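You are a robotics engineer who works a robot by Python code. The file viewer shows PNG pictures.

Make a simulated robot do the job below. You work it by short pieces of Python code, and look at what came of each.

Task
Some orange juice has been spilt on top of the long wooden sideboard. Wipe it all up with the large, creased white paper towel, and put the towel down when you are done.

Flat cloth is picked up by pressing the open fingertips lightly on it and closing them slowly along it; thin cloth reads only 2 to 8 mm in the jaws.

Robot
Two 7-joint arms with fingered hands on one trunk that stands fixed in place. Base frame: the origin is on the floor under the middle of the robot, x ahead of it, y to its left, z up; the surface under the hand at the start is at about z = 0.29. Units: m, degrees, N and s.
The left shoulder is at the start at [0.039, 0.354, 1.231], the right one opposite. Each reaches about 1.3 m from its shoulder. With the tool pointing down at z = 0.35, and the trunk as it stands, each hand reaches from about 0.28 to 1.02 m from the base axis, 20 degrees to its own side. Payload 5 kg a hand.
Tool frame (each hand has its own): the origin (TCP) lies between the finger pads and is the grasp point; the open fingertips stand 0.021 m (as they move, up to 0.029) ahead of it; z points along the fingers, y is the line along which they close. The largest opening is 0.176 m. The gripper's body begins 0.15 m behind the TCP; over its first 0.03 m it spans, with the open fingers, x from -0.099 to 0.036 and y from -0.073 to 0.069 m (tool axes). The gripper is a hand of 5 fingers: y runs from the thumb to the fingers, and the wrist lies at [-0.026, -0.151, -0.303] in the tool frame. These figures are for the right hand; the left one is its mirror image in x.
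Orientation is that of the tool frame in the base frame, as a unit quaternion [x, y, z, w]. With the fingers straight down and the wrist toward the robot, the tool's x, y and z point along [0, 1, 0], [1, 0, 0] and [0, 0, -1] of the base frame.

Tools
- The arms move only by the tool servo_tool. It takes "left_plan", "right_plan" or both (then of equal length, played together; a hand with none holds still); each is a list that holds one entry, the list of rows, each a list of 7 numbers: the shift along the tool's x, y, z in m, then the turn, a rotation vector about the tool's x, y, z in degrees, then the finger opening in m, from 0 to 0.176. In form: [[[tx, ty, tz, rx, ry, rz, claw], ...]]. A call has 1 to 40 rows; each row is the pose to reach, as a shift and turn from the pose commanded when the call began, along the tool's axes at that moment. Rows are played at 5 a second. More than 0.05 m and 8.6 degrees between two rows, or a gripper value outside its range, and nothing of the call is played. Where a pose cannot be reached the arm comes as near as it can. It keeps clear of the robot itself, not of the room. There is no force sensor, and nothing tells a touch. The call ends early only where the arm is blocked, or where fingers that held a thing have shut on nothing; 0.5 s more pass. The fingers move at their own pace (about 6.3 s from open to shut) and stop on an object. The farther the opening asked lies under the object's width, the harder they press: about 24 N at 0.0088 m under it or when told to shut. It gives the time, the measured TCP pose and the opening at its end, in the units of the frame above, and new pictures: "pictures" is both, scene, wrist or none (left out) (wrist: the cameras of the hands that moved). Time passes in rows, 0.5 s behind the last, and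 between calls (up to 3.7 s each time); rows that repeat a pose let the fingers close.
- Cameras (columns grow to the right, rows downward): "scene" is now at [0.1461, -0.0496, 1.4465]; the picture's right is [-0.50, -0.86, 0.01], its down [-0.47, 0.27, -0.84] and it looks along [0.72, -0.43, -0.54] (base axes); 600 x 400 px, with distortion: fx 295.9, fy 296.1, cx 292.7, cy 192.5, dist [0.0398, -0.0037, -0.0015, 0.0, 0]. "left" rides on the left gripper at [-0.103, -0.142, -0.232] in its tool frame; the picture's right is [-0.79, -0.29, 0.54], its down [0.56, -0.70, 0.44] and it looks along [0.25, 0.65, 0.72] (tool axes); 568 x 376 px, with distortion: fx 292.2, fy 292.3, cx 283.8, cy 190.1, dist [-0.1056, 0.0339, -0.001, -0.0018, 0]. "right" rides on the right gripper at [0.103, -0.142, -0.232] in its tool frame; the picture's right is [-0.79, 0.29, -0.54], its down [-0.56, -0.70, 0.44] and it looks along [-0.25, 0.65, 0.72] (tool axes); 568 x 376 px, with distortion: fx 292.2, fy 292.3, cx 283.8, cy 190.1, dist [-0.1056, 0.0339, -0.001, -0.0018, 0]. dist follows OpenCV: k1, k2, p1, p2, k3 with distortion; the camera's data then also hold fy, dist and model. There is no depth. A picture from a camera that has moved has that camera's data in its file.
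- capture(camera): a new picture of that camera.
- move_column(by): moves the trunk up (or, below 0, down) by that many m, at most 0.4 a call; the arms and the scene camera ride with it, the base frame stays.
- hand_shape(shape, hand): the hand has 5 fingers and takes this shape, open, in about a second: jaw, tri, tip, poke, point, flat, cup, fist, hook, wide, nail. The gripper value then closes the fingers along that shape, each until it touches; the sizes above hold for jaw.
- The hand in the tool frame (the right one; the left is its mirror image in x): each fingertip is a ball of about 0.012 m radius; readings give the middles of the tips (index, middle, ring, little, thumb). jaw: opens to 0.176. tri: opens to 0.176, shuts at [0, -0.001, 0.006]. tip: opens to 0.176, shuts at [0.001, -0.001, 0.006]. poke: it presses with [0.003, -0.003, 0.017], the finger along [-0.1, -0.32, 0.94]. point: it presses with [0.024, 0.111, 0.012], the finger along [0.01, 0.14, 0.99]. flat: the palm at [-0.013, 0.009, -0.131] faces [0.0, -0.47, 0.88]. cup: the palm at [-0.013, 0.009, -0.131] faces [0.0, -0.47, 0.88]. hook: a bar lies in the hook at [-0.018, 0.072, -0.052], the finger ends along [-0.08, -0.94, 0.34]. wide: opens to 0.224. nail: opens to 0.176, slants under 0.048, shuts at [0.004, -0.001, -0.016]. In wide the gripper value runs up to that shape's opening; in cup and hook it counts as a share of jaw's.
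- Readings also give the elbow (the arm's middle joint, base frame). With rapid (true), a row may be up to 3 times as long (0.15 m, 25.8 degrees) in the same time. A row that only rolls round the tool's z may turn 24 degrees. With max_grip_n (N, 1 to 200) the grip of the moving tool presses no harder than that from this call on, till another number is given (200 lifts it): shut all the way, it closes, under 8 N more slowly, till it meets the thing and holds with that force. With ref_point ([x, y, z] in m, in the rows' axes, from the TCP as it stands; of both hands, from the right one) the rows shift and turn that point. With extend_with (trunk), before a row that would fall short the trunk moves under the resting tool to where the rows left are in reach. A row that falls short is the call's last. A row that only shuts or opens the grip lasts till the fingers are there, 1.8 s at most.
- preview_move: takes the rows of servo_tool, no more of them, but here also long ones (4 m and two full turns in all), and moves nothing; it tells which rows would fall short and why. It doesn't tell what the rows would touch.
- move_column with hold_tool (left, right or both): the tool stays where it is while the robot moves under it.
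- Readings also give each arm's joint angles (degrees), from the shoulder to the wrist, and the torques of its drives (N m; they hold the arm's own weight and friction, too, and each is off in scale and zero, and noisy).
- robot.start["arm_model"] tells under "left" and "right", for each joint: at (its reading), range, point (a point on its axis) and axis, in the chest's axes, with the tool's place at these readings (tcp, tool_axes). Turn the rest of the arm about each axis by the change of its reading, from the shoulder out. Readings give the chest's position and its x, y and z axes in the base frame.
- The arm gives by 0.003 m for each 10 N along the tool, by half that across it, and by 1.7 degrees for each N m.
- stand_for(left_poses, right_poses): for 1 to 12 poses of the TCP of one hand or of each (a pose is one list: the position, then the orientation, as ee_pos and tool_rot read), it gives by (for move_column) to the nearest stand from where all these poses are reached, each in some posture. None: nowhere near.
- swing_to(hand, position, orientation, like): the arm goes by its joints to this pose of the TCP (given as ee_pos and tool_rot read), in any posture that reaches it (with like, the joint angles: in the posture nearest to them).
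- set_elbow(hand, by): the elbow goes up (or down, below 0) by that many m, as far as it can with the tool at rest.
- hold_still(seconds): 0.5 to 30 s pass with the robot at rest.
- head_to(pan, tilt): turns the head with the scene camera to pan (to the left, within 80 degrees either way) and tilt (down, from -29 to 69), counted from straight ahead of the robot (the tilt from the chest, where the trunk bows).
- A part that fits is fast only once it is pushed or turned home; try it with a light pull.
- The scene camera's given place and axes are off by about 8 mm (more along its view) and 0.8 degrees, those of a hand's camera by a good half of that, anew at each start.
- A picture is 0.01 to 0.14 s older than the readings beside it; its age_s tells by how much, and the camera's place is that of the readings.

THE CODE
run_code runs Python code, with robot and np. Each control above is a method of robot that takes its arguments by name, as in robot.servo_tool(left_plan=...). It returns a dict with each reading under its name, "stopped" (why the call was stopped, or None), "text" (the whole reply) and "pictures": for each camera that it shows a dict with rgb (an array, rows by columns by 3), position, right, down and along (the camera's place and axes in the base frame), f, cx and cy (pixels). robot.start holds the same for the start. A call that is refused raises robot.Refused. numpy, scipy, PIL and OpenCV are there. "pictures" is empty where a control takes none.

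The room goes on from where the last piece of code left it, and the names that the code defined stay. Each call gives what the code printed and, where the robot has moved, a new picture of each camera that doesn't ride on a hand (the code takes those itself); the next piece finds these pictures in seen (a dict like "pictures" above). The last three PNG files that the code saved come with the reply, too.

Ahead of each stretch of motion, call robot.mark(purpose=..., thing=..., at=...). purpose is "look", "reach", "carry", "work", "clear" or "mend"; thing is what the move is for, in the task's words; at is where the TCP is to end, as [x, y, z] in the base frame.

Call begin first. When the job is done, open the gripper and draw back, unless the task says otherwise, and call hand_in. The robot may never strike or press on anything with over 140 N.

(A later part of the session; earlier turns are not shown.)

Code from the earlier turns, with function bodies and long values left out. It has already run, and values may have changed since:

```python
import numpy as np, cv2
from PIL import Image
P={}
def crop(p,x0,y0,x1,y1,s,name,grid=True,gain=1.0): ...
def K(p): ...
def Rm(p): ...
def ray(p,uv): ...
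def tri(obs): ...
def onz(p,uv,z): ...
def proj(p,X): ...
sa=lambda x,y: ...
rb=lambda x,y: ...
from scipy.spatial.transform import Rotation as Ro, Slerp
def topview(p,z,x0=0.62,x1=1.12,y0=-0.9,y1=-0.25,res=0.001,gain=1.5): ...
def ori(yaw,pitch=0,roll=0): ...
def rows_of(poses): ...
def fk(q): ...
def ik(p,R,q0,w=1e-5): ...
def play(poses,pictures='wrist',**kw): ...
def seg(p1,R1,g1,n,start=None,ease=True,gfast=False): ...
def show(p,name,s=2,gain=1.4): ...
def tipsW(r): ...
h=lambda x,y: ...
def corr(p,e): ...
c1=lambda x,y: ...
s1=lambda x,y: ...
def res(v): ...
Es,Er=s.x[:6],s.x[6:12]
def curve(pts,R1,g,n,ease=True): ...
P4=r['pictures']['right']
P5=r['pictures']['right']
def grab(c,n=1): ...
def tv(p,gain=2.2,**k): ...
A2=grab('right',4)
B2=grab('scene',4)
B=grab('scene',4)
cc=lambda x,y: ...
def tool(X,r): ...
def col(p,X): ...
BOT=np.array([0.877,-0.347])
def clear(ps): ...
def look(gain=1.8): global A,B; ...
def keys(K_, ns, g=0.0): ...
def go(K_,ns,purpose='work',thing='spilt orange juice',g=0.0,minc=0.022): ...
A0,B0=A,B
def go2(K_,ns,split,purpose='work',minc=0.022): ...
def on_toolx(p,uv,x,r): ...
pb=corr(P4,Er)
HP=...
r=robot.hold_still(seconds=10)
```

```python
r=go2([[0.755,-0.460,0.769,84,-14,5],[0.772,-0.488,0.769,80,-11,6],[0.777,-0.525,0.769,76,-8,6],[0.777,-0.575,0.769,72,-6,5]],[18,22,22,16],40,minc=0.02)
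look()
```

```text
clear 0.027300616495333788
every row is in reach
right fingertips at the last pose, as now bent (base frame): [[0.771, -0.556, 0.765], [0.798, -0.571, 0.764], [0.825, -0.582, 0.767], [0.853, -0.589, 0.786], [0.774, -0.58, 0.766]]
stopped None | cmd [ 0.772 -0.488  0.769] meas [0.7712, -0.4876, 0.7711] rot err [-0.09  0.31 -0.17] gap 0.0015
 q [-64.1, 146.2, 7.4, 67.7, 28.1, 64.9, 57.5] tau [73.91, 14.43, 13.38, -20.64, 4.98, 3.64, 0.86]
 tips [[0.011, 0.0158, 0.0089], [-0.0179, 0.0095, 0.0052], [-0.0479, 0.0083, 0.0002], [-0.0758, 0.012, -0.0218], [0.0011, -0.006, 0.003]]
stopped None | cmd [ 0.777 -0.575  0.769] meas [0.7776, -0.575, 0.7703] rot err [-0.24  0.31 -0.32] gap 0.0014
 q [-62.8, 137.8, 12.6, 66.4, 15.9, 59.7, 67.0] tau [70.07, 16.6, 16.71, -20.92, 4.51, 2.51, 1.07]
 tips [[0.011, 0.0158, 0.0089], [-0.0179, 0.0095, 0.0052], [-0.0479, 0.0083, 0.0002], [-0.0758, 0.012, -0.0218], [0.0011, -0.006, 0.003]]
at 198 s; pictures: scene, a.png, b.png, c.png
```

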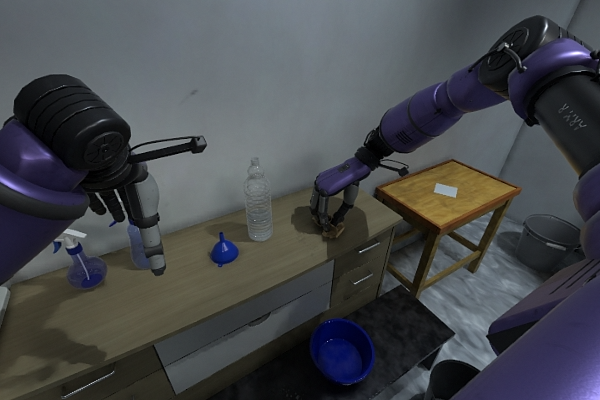

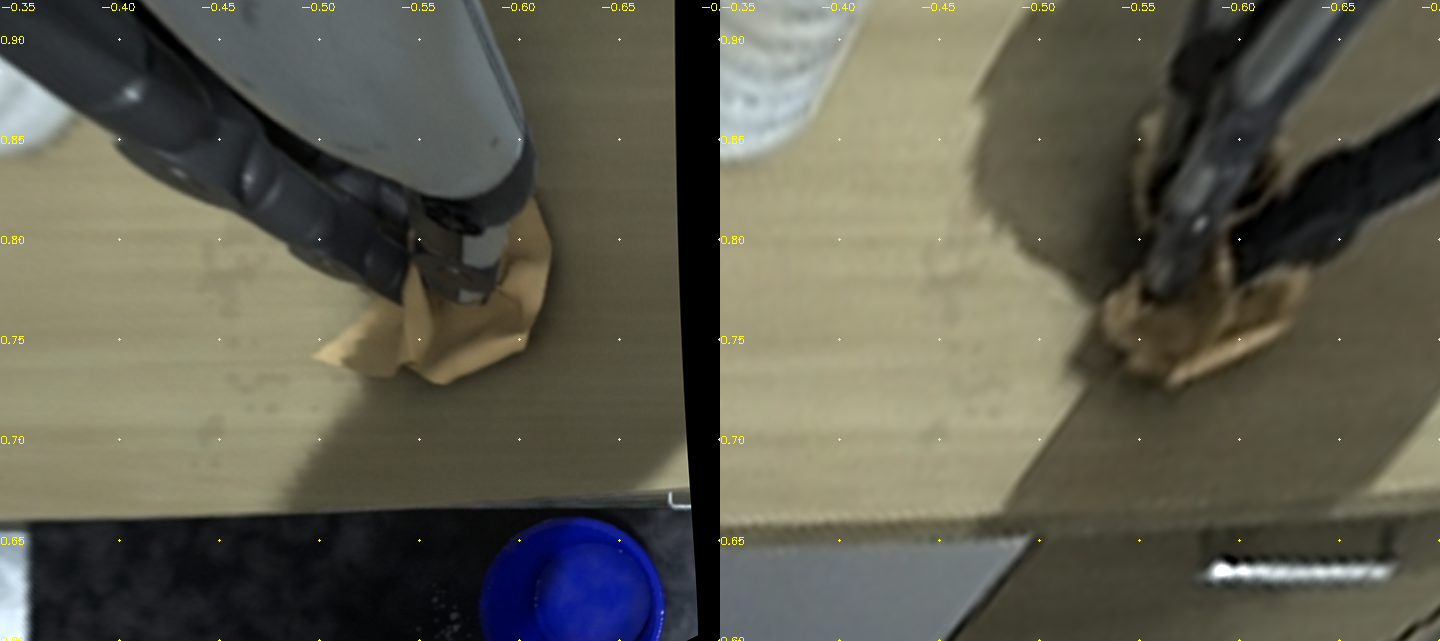

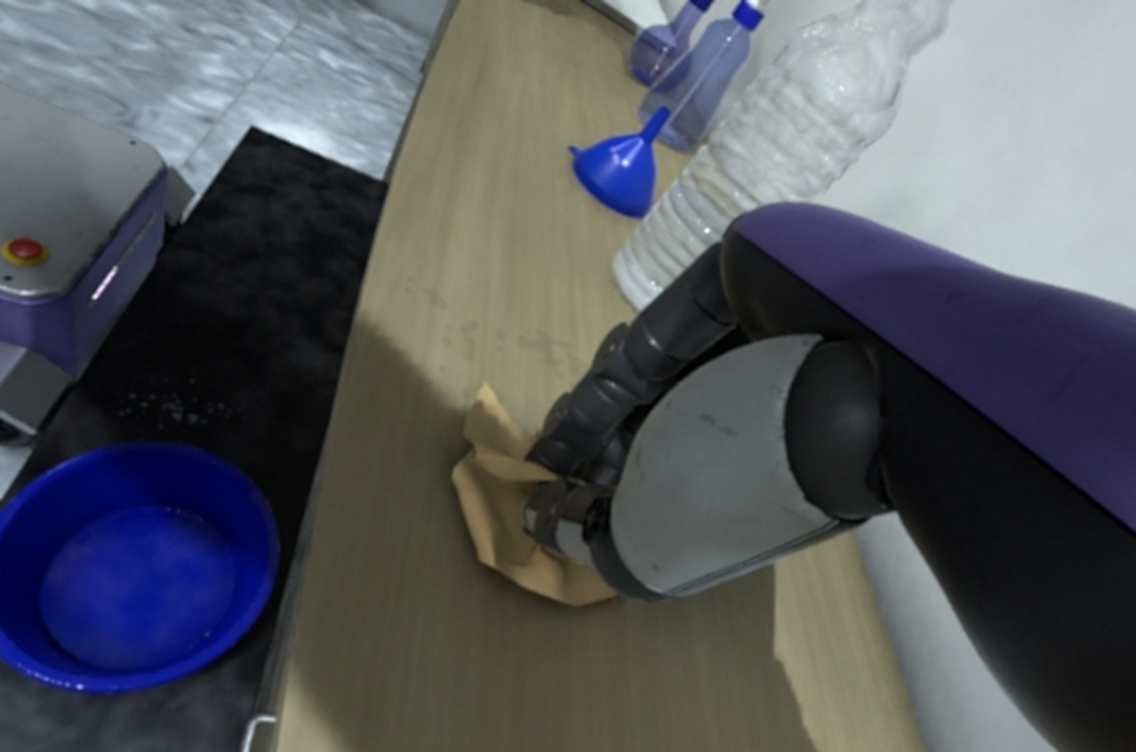

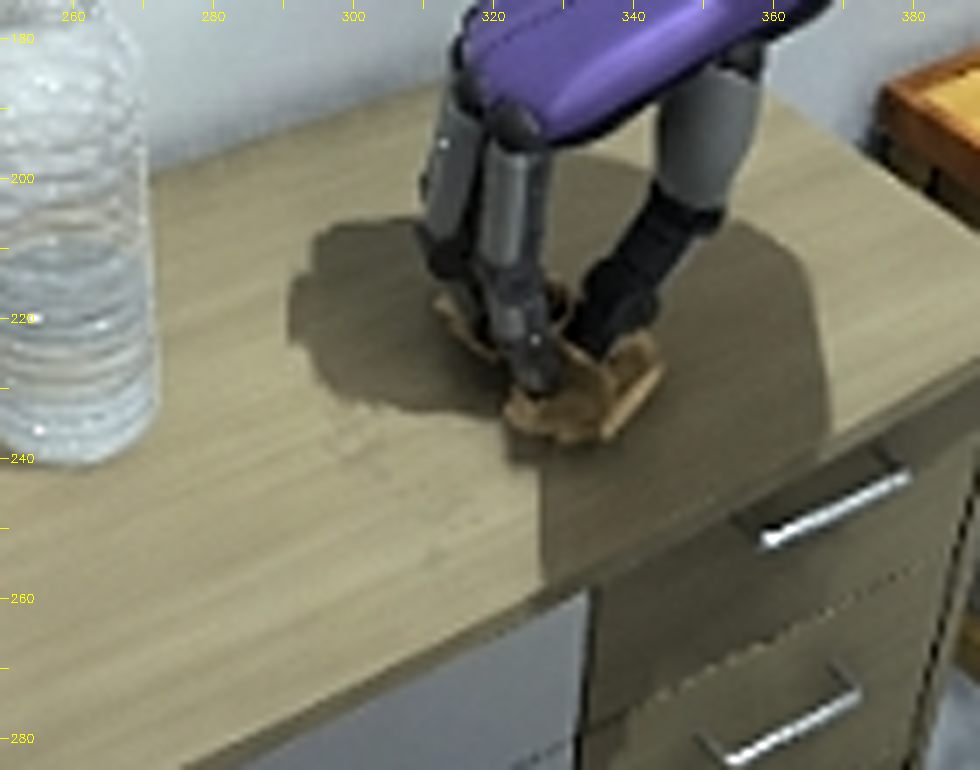

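```python
def enh(p,lo=0.85,hi=1.12,sig=25,**k):
    a=dict(x0=0.64,x1=0.92,y0=-0.68,y1=-0.34,res=0.0005);a.update(k)
    xs=np.arange(a['x1'],a['x0'],-a['res']); ys=np.arange(a['y1'],a['y0'],-a['res'])
    X,Y=np.meshgrid(xs,ys,indexing='ij')
    uv=proj(p,np.c_[X.ravel(),Y.ravel(),np.full(X.size,0.7515)]).astype(np.float32)
    im=cv2.remap(np.float32(p['rgb']),uv[:,0].reshape(X.shape),uv[:,1].reshape(X.shape),cv2.INTER_CUBIC)
    bg=cv2.medianBlur(np.clip(im*2,0,255).astype(np.uint8),61).astype(np.float32)/2
    o=np.clip((im/np.maximum(bg,1)-lo)/(hi-lo)*255,0,255).astype(np.uint8)
    for x in np.arange(np.ceil(a['x0']*20)/20,a['x1'],0.05):cv2.putText(o,'%.2f'%x,(0,int((a['x1']-x)/a['res'])+4),0,0.4,(255,255,0),1)
    for y in np.arange(np.ceil(a['y0']*20)/20,a['y1'],0.05):cv2.putText(o,'%.2f'%y,(int((a['y1']-y)/a['res'])-20,10),0,0.4,(255,255,0),1)
    return o
A=grab('right',8);B=grab('scene',8)
Image.fromarray(np.hstack([enh(A),enh(B)])).save('a.png')
Image.fromarray(np.hstack([enh(corr(P['right'],Er)),enh(corr(P['scene'],Es))])).save('b.png')
crop(A,170,110,330,230,7,'c.png',gain=1.8)
```

```text
at 198 s; pictures: a.png, b.png, c.png
```

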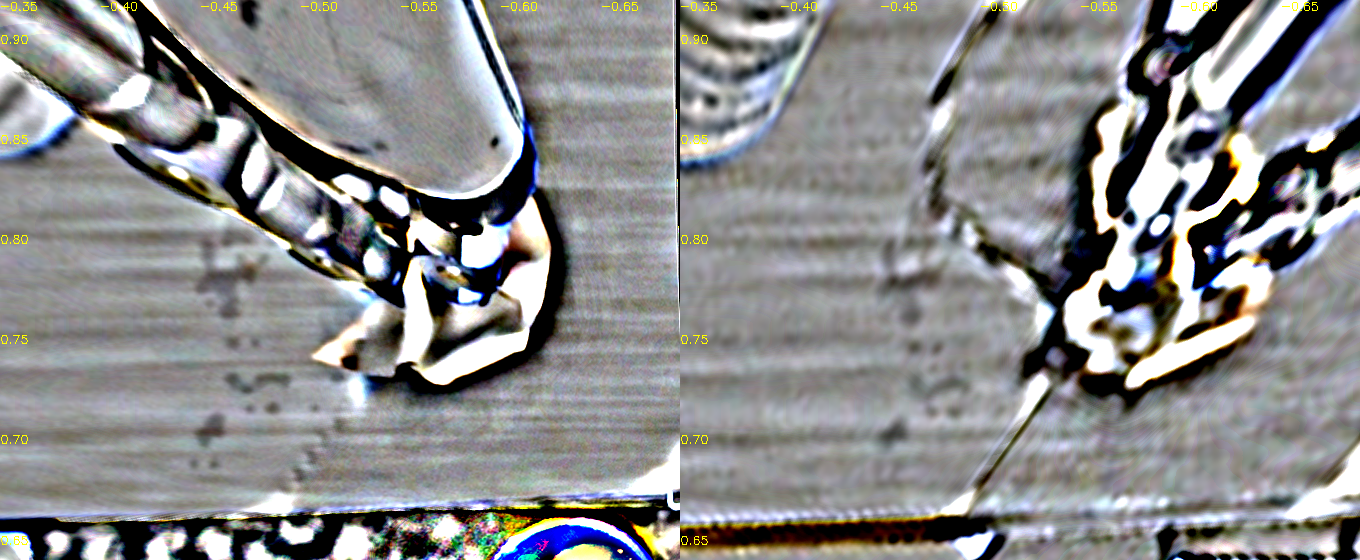

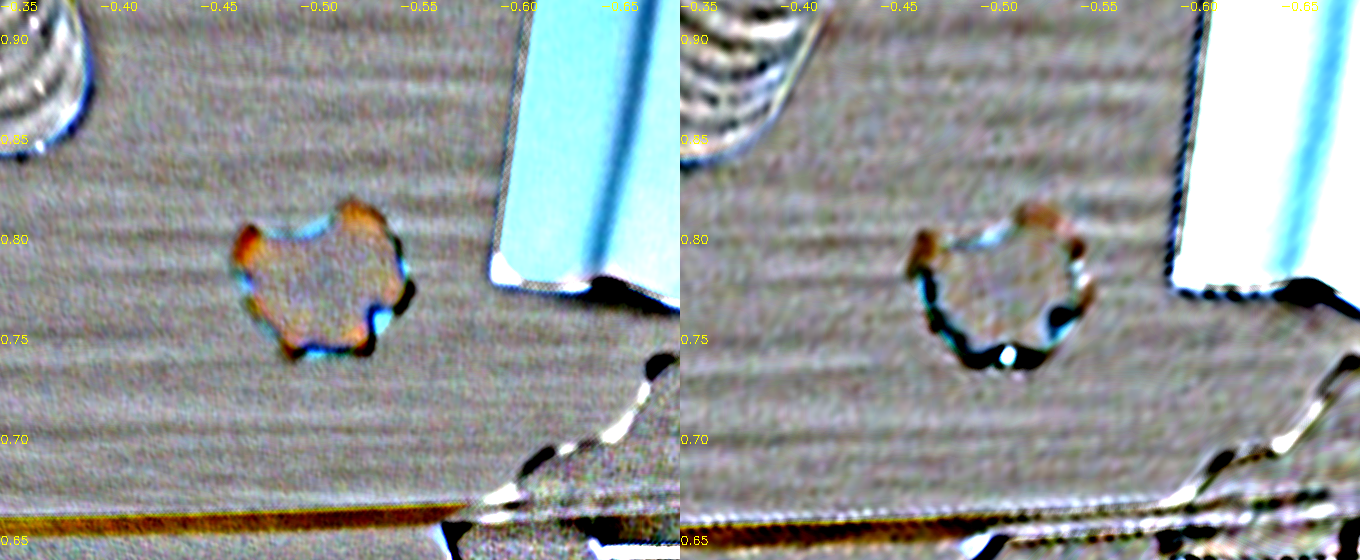

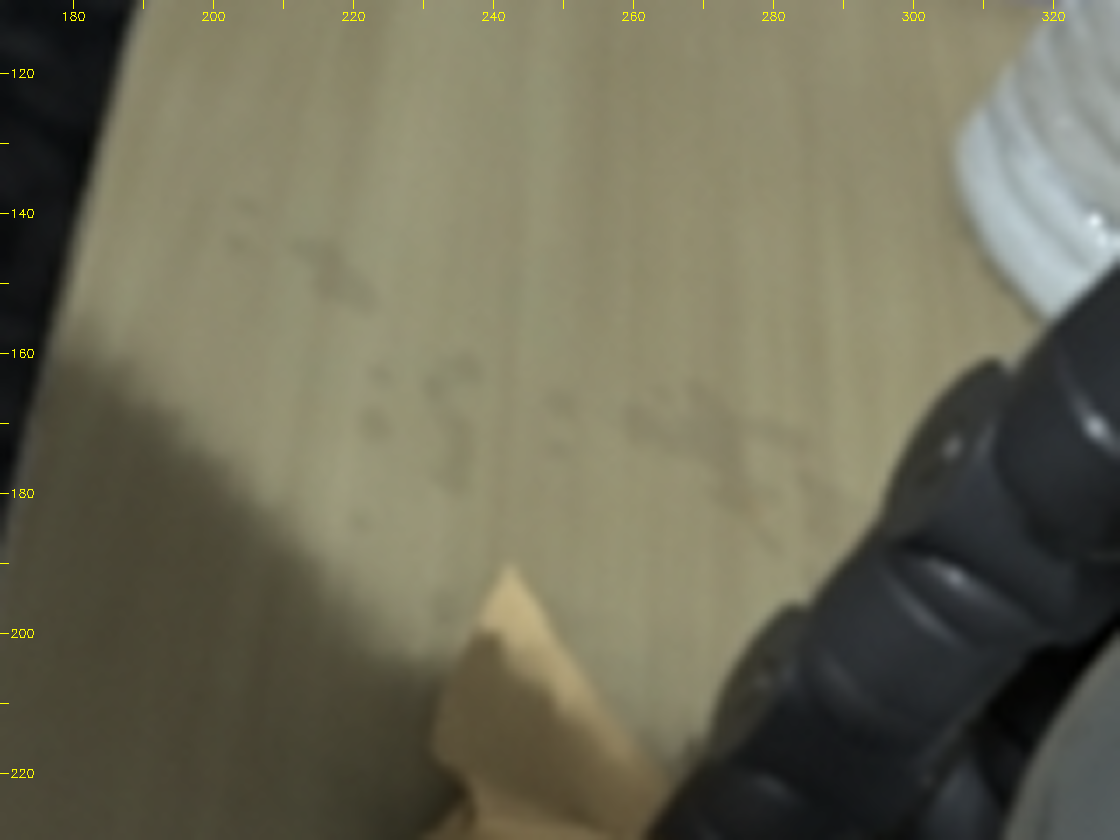

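```python
r=go2([[0.775,-0.50,0.7685,66,-8,6],[0.762,-0.452,0.7685,60,-10,6],[0.738,-0.448,0.7685,60,-10,6],[0.700,-0.460,0.7685,60,-10,6],[0.682,-0.452,0.7685,60,-10,6],[0.668,-0.432,0.769,60,-10,6]],[13,13,13,18,10,11],39,minc=0.02)
look()
Image.fromarray(np.hstack([enh(A),enh(B)])).save('c.png')
```

```text
clear 0.0458115575483555
every row is in reach
right fingertips at the last pose, as now bent (base frame): [[0.666, -0.412, 0.766], [0.689, -0.432, 0.765], [0.713, -0.448, 0.767], [0.739, -0.462, 0.786], [0.664, -0.436, 0.766]]
stopped None | cmd [ 0.738  -0.448   0.7685] meas [0.739, -0.4484, 0.7709] rot err [-0.38  0.04 -0.38] gap 0.0014
 q [-54.9, 133.6, 14.1, 91.2, 22.3, 35.2, 68.6] tau [63.17, 18.5, 20.41, -9.88, 3.51, 3.37, 0.94]
 tips [[0.011, 0.0158, 0.0089], [-0.0179, 0.0095, 0.0052], [-0.0479, 0.0083, 0.0002], [-0.0758, 0.012, -0.0218], [0.0011, -0.006, 0.003]]
stopped None | cmd [ 0.668 -0.432  0.769] meas [0.67, -0.4329, 0.7704] rot err [-0.04  0.03 -0.  ] gap 0.0014
 q [-48.7, 129.1, 10.1, 102.8, 20.9, 28.3, 66.3] tau [57.85, 23.34, 22.48, -8.7, 3.48, 3.51, 0.81]
 tips [[0.011, 0.0158, 0.0089], [-0.0179, 0.0095, 0.0052], [-0.0479, 0.0083, 0.0002], [-0.0758, 0.012, -0.0218], [0.0011, -0.006, 0.003]]
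at 214 s; pictures: scene, a.png, b.png, c.png
```

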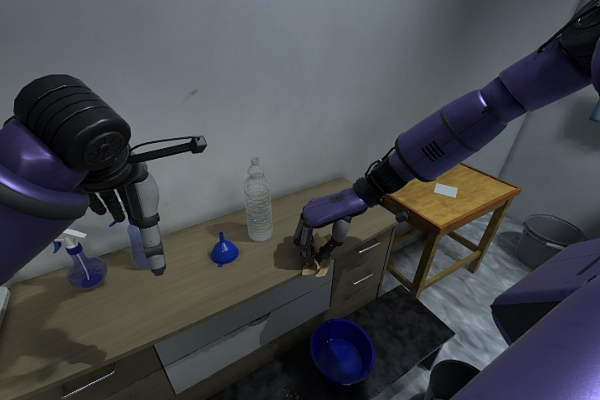

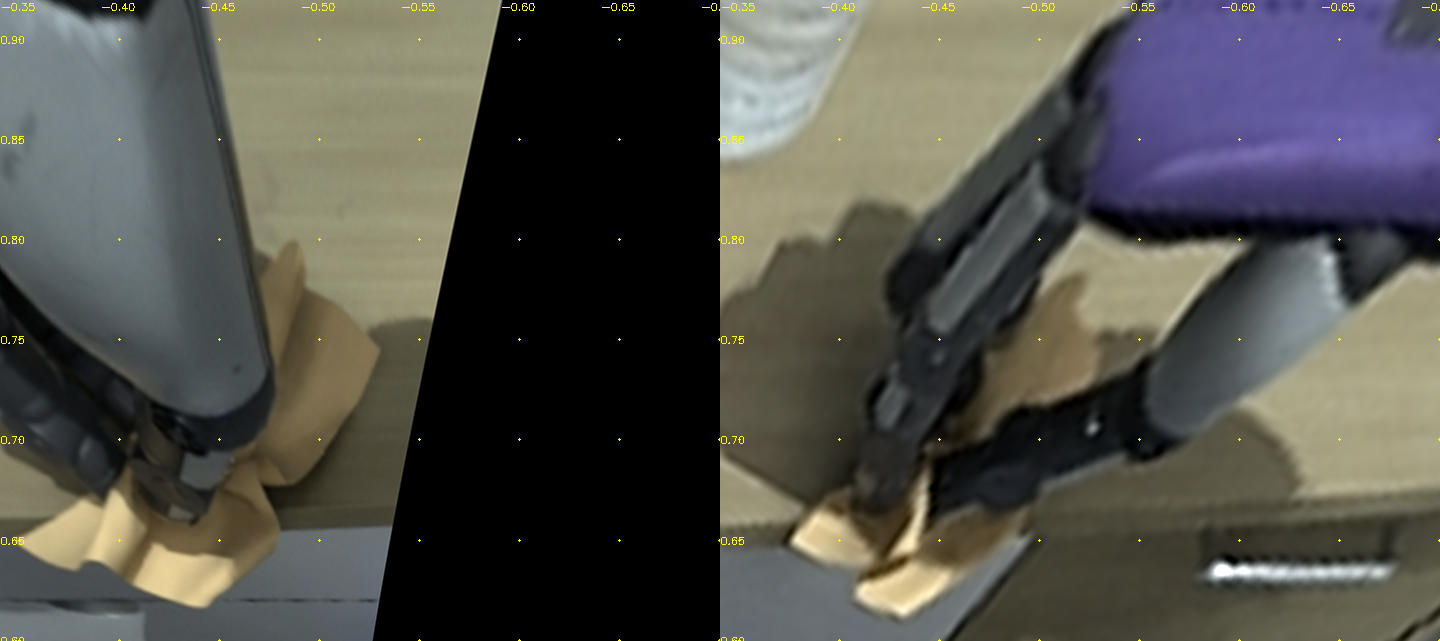

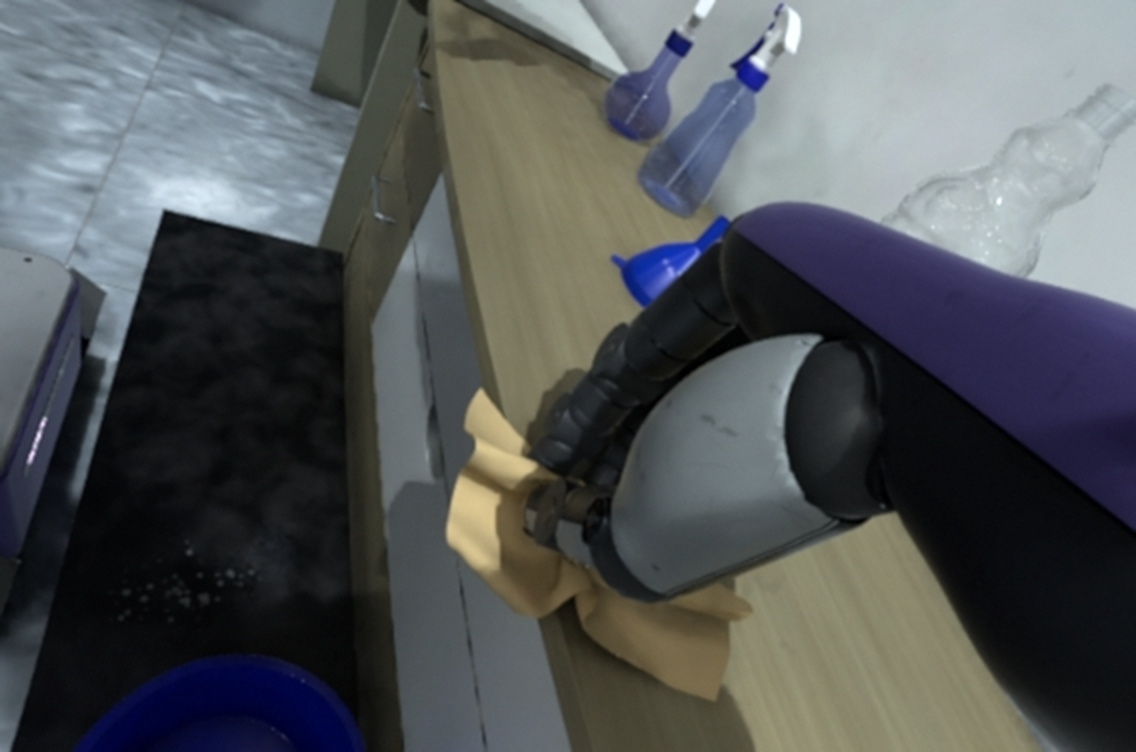

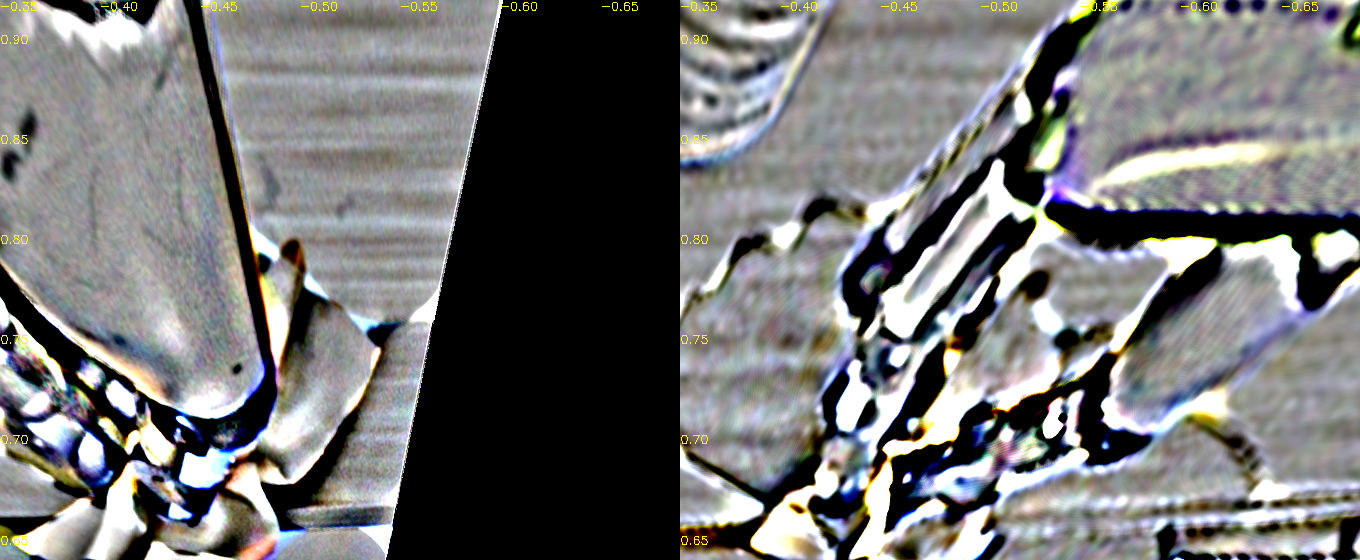

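```python
r=go([[0.68,-0.45,0.825,60,-7,4],[0.76,-0.58,0.855,60,-3,0],[0.83,-0.665,0.835,60,-2,-2]],[5,7,7],purpose='carry',thing='large, creased white paper towel')
look();A=grab('right',6);B=grab('scene',6)
Image.fromarray(np.hstack([enh(A),enh(B)])).save('c.png')
```

```text
clear 0.09431612088211275 every row is in reach
right fingertips at the last pose, as now bent (base frame): [[0.829, -0.646, 0.828], [0.851, -0.666, 0.832], [0.875, -0.682, 0.838], [0.899, -0.693, 0.861], [0.826, -0.67, 0.832]]
stopped None | cmd [ 0.83  -0.665  0.835] meas [0.83, -0.6646, 0.835] rot err [-0.47  0.29  0.14] gap 0.0014
 q [-55.3, 135.7, 8.7, 65.0, 14.1, 52.4, 74.5] tau [74.54, 24.35, 17.57, -23.7, 5.07, 1.4, 1.02]
 tips [[0.011, 0.0158, 0.0089], [-0.0179, 0.0095, 0.0052], [-0.0479, 0.0083, 0.0002], [-0.0758, 0.012, -0.0218], [0.0011, -0.006, 0.003]]
at 219 s; pictures: scene, a.png, b.png, c.png
```

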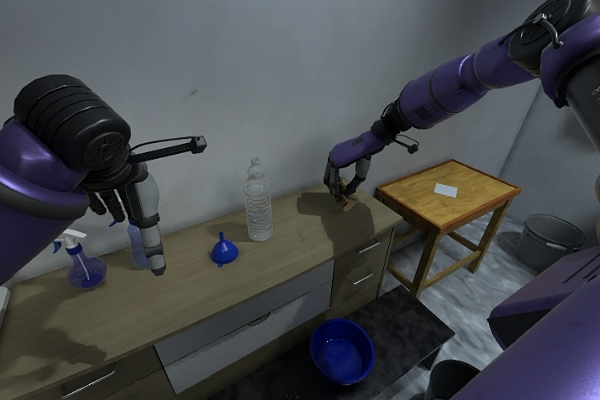

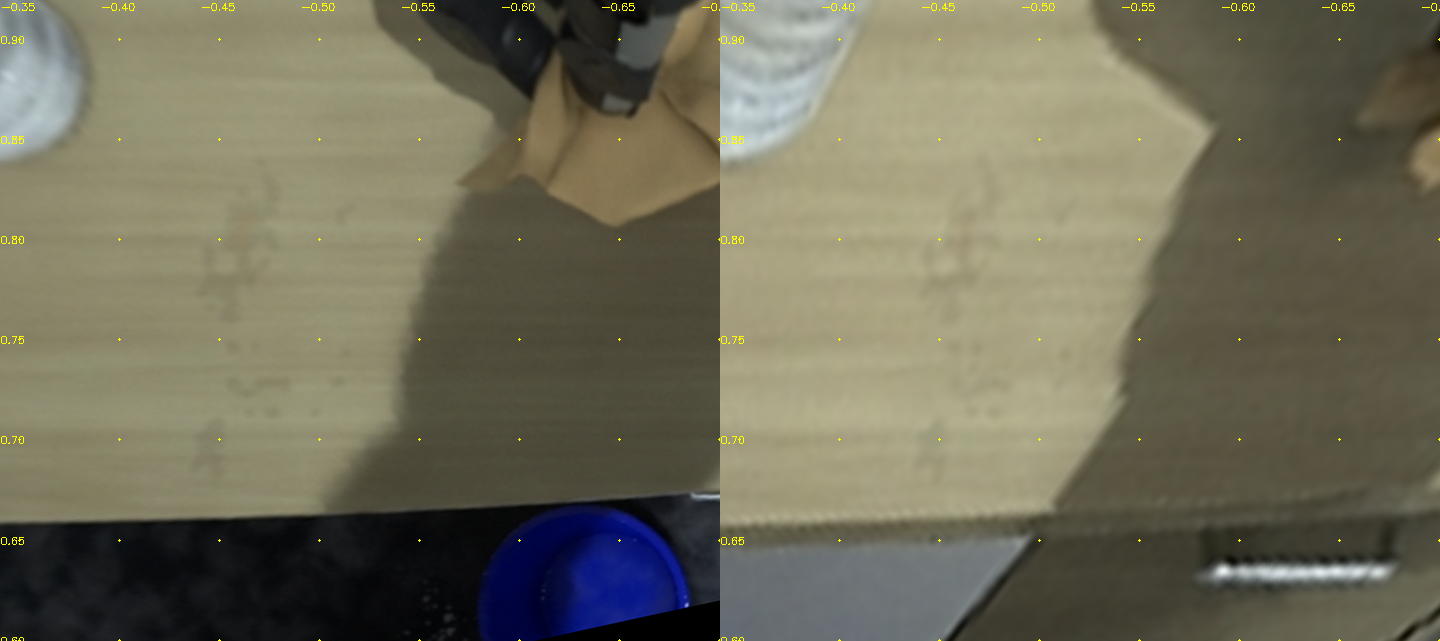

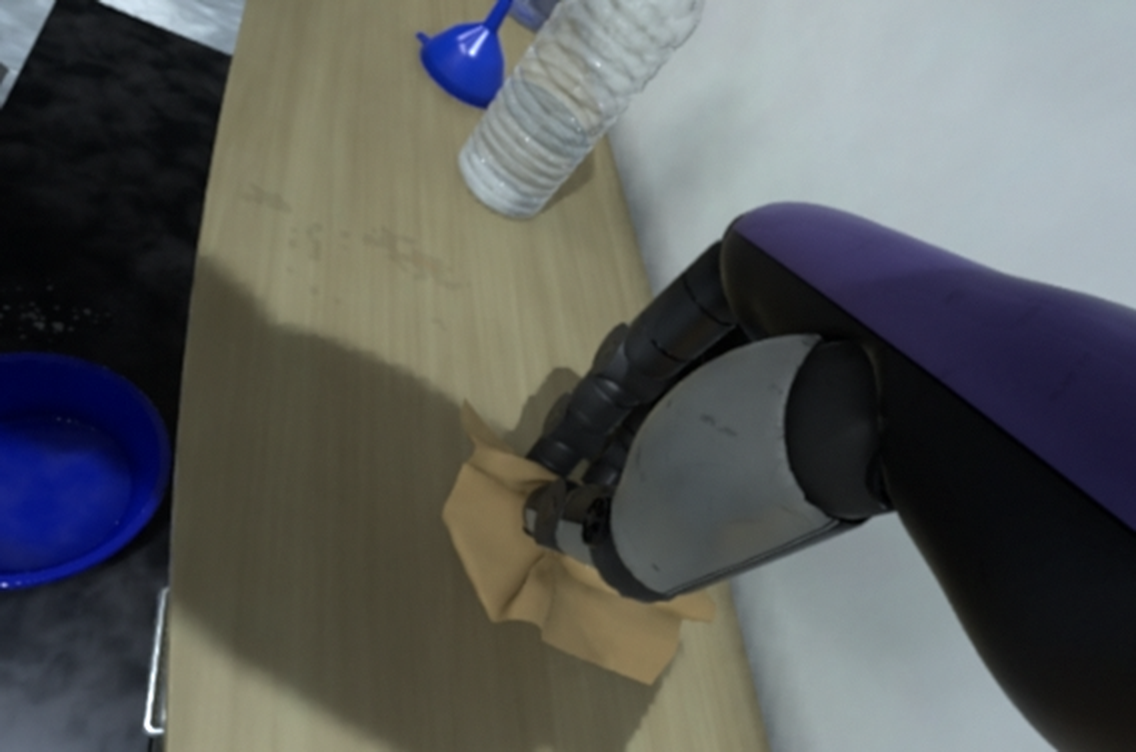

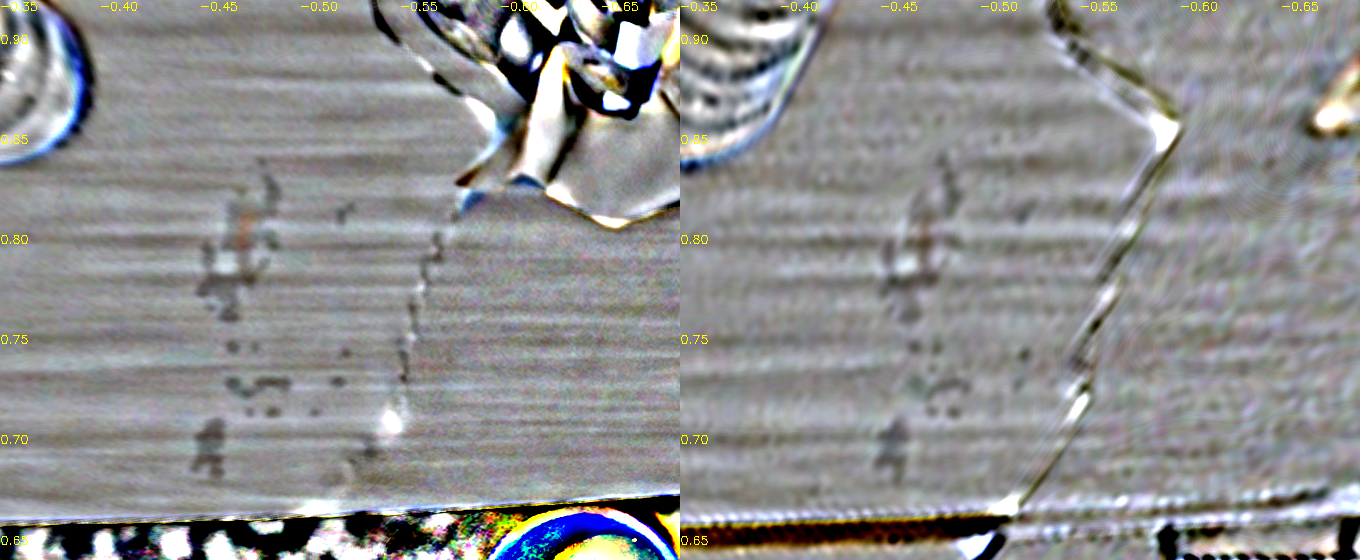

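```python
Image.fromarray(np.hstack([enh(corr(P5,Er)),enh(A2)])).save('a.png')
Image.fromarray(np.hstack([enh(B2),enh(B0)])).save('b.png')
crop(A,105,75,255,185,8,'c.png',gain=1.8)
```

```text
at 219 s; pictures: a.png, b.png, c.png
```

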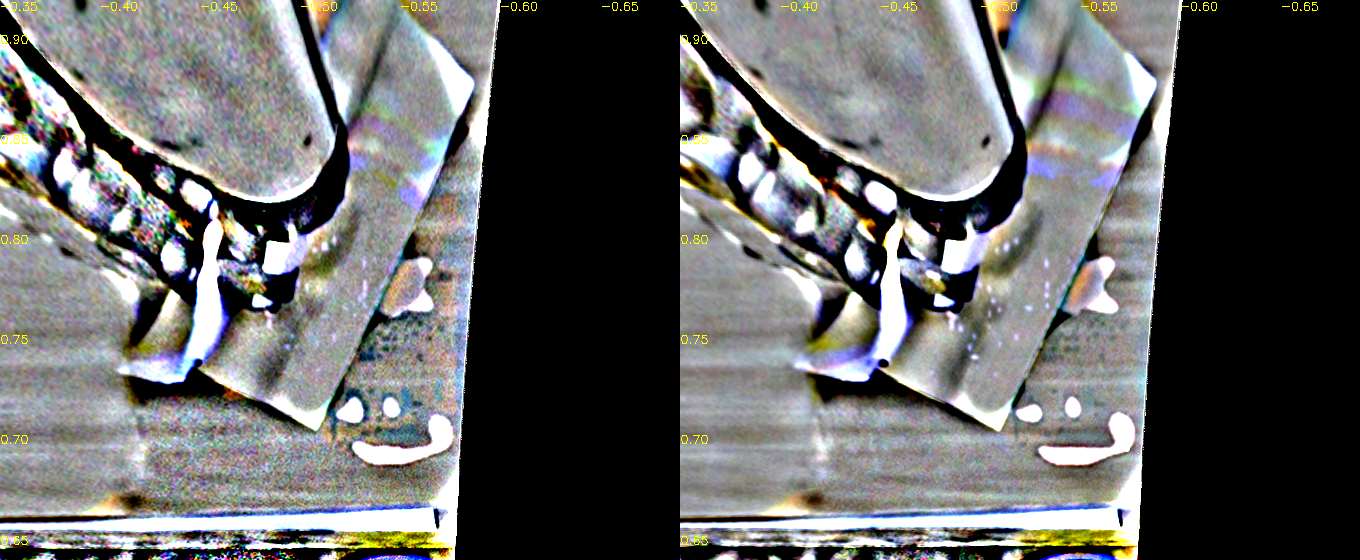

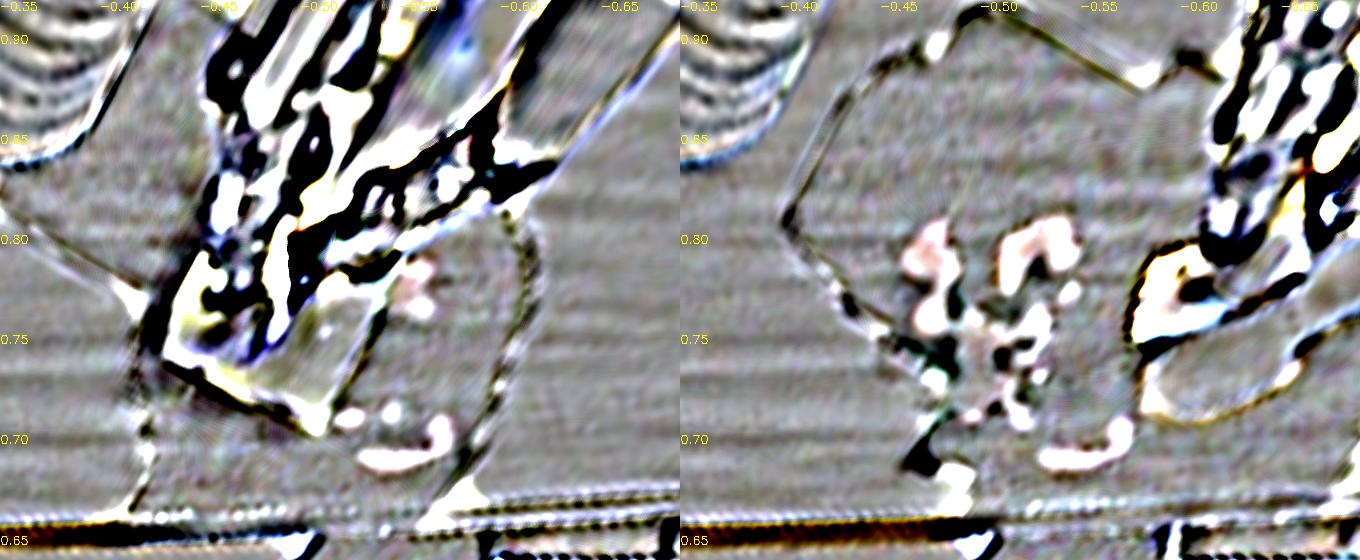

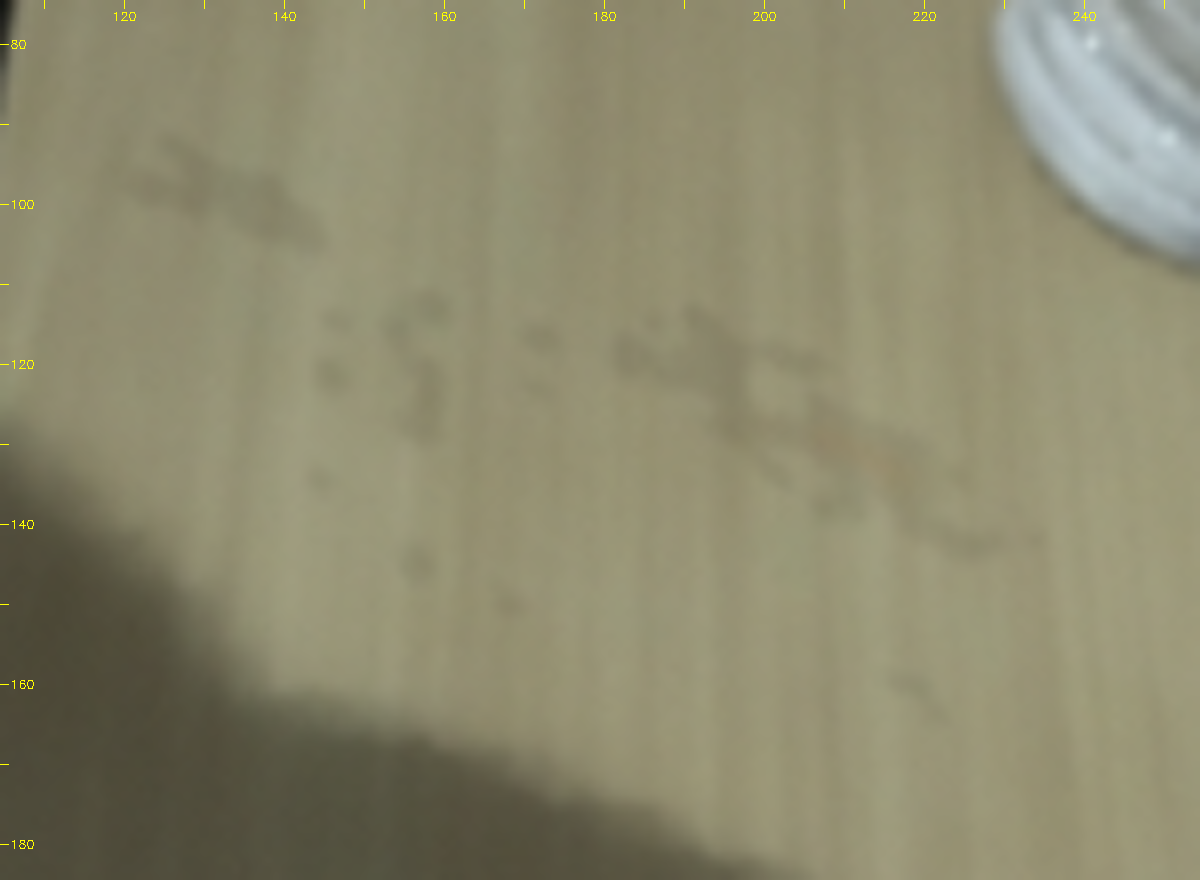

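```python
r=robot.hold_still(seconds=10)
A3=A;A=grab('right',6);B=grab('scene',6)
Image.fromarray(np.hstack([enh(A),enh(B)])).save('a.png')
crop(A,105,75,255,185,8,'c.png',gain=1.8)
```

```text
at 229 s; pictures: scene, a.png, c.png
```

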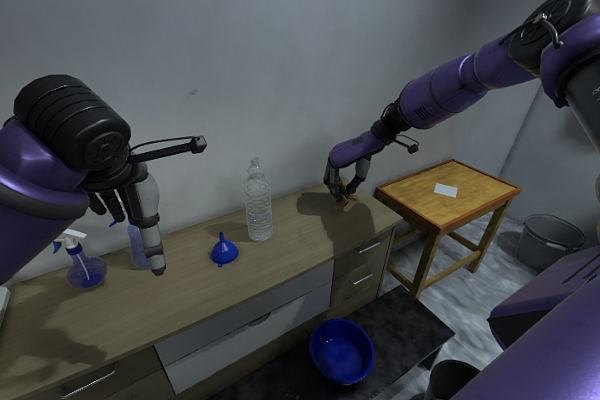

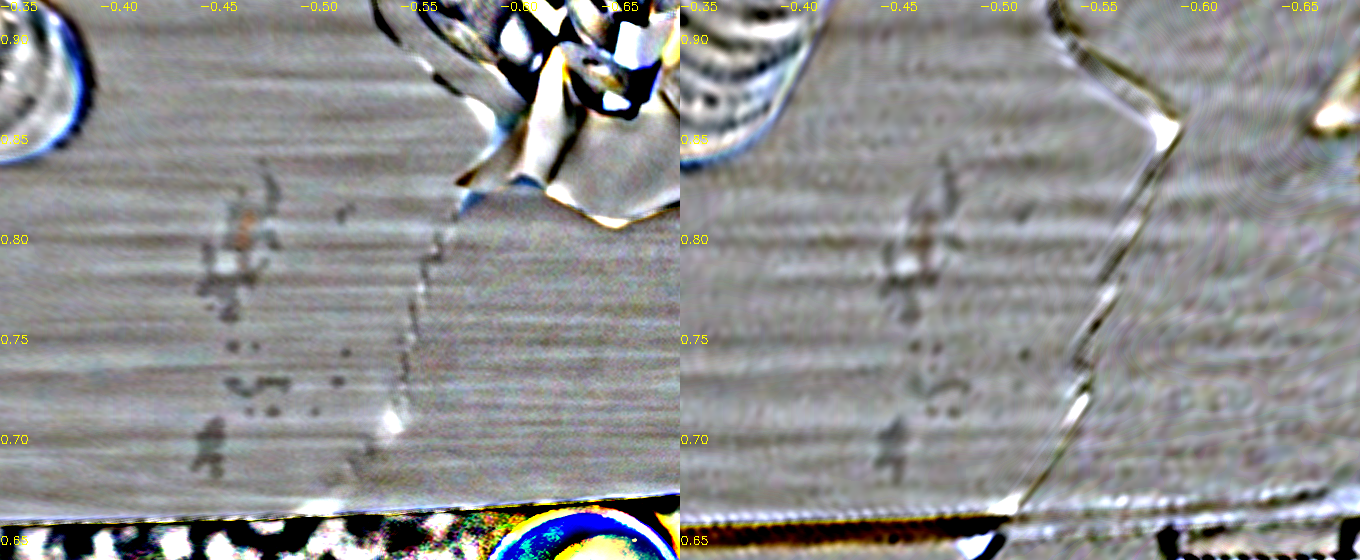

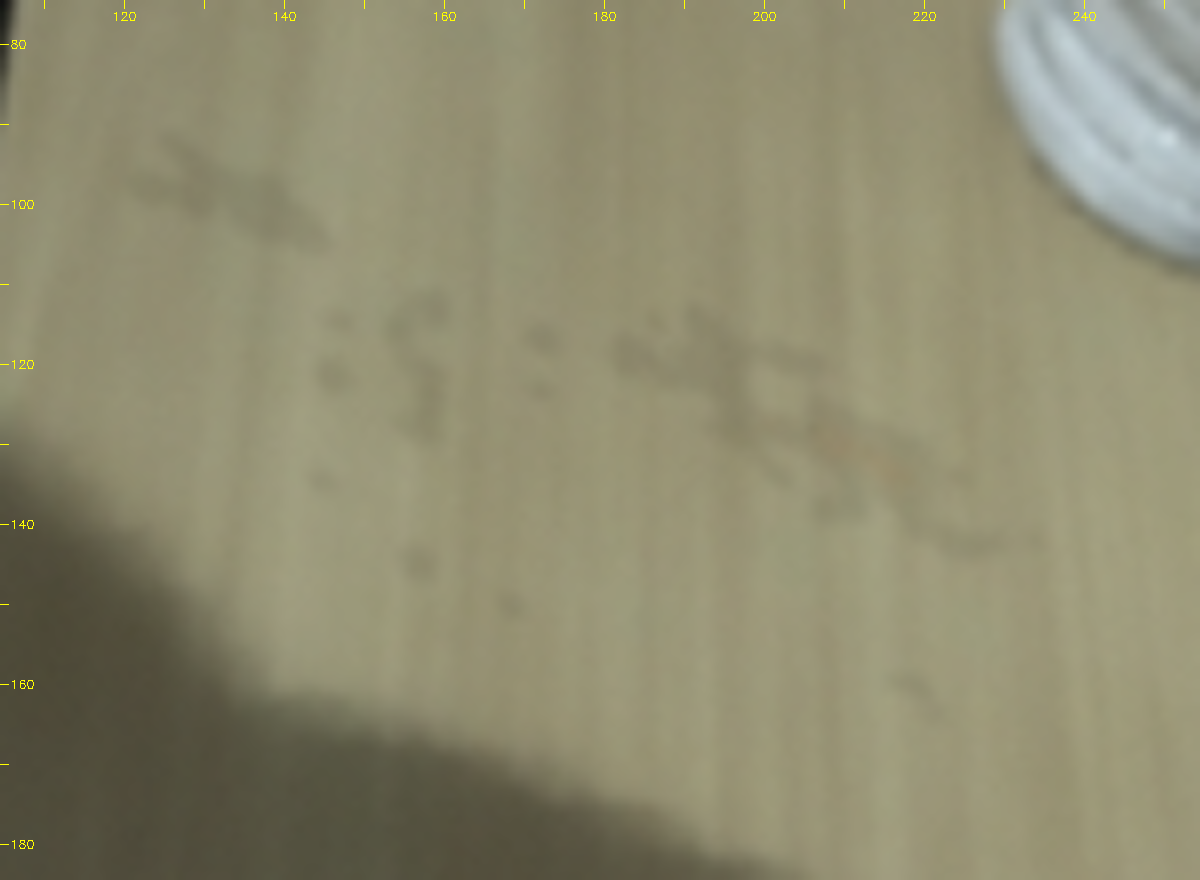

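```python
K_=[[0.73,-0.54,0.85,35,-12,0],[0.682,-0.450,0.812,15,-22,0],[0.692,-0.444,0.7685,15,-22,0]]
ps=keys(K_+[[0.76,-0.44,0.765,12,-22,0],[0.84,-0.47,0.765,0,-22,0]],[8,8,6,4,4])
t=robot.preview_move(right_plan=[rows_of(ps)])['text'];print(clear(ps),t)
if t.startswith('every') and clear(ps)>0.025:
    r=go(K_,[8,8,6]);print(tipsW(r));look()
```

```text
0.033092832735715186 every row is in reach
right fingertips at the last pose, as now bent (base frame): [[0.858, -0.459, 0.765], [0.851, -0.489, 0.765], [0.847, -0.518, 0.769], [0.843, -0.545, 0.791], [0.835, -0.469, 0.761]]
clear 0.1193609827849589 every row is in reach
right fingertips at the last pose, as now bent (base frame): [[0.706, -0.429, 0.768], [0.707, -0.46, 0.769], [0.711, -0.489, 0.773], [0.714, -0.516, 0.794], [0.687, -0.444, 0.765]]
stopped None | cmd [ 0.692  -0.444   0.7685] meas [0.6909, -0.4424, 0.7721] rot err [-0.06  0.79  0.08] gap 0.0014
 q [-56.8, 109.1, 23.1, 126.9, -16.6, -34.5, 112.3] tau [46.18, 20.78, 27.58, 2.7, -2.91, -2.54, 0.81]
 tips [[0.0114, 0.0176, 0.0071], [-0.0179, 0.0095, 0.0052], [-0.0479, 0.0083, 0.0002], [-0.0758, 0.012, -0.0218], [0.0011, -0.006, 0.003]]
[[ 0.7062 -0.4264  0.7723]
 [ 0.706  -0.4568  0.7706]
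 [ 0.711  -0.4866  0.7744]
 [ 0.7137 -0.5151  0.7958]
 [ 0.6863 -0.4424  0.7671]]
at 233 s; pictures: scene, a.png, b.png, c.png
```

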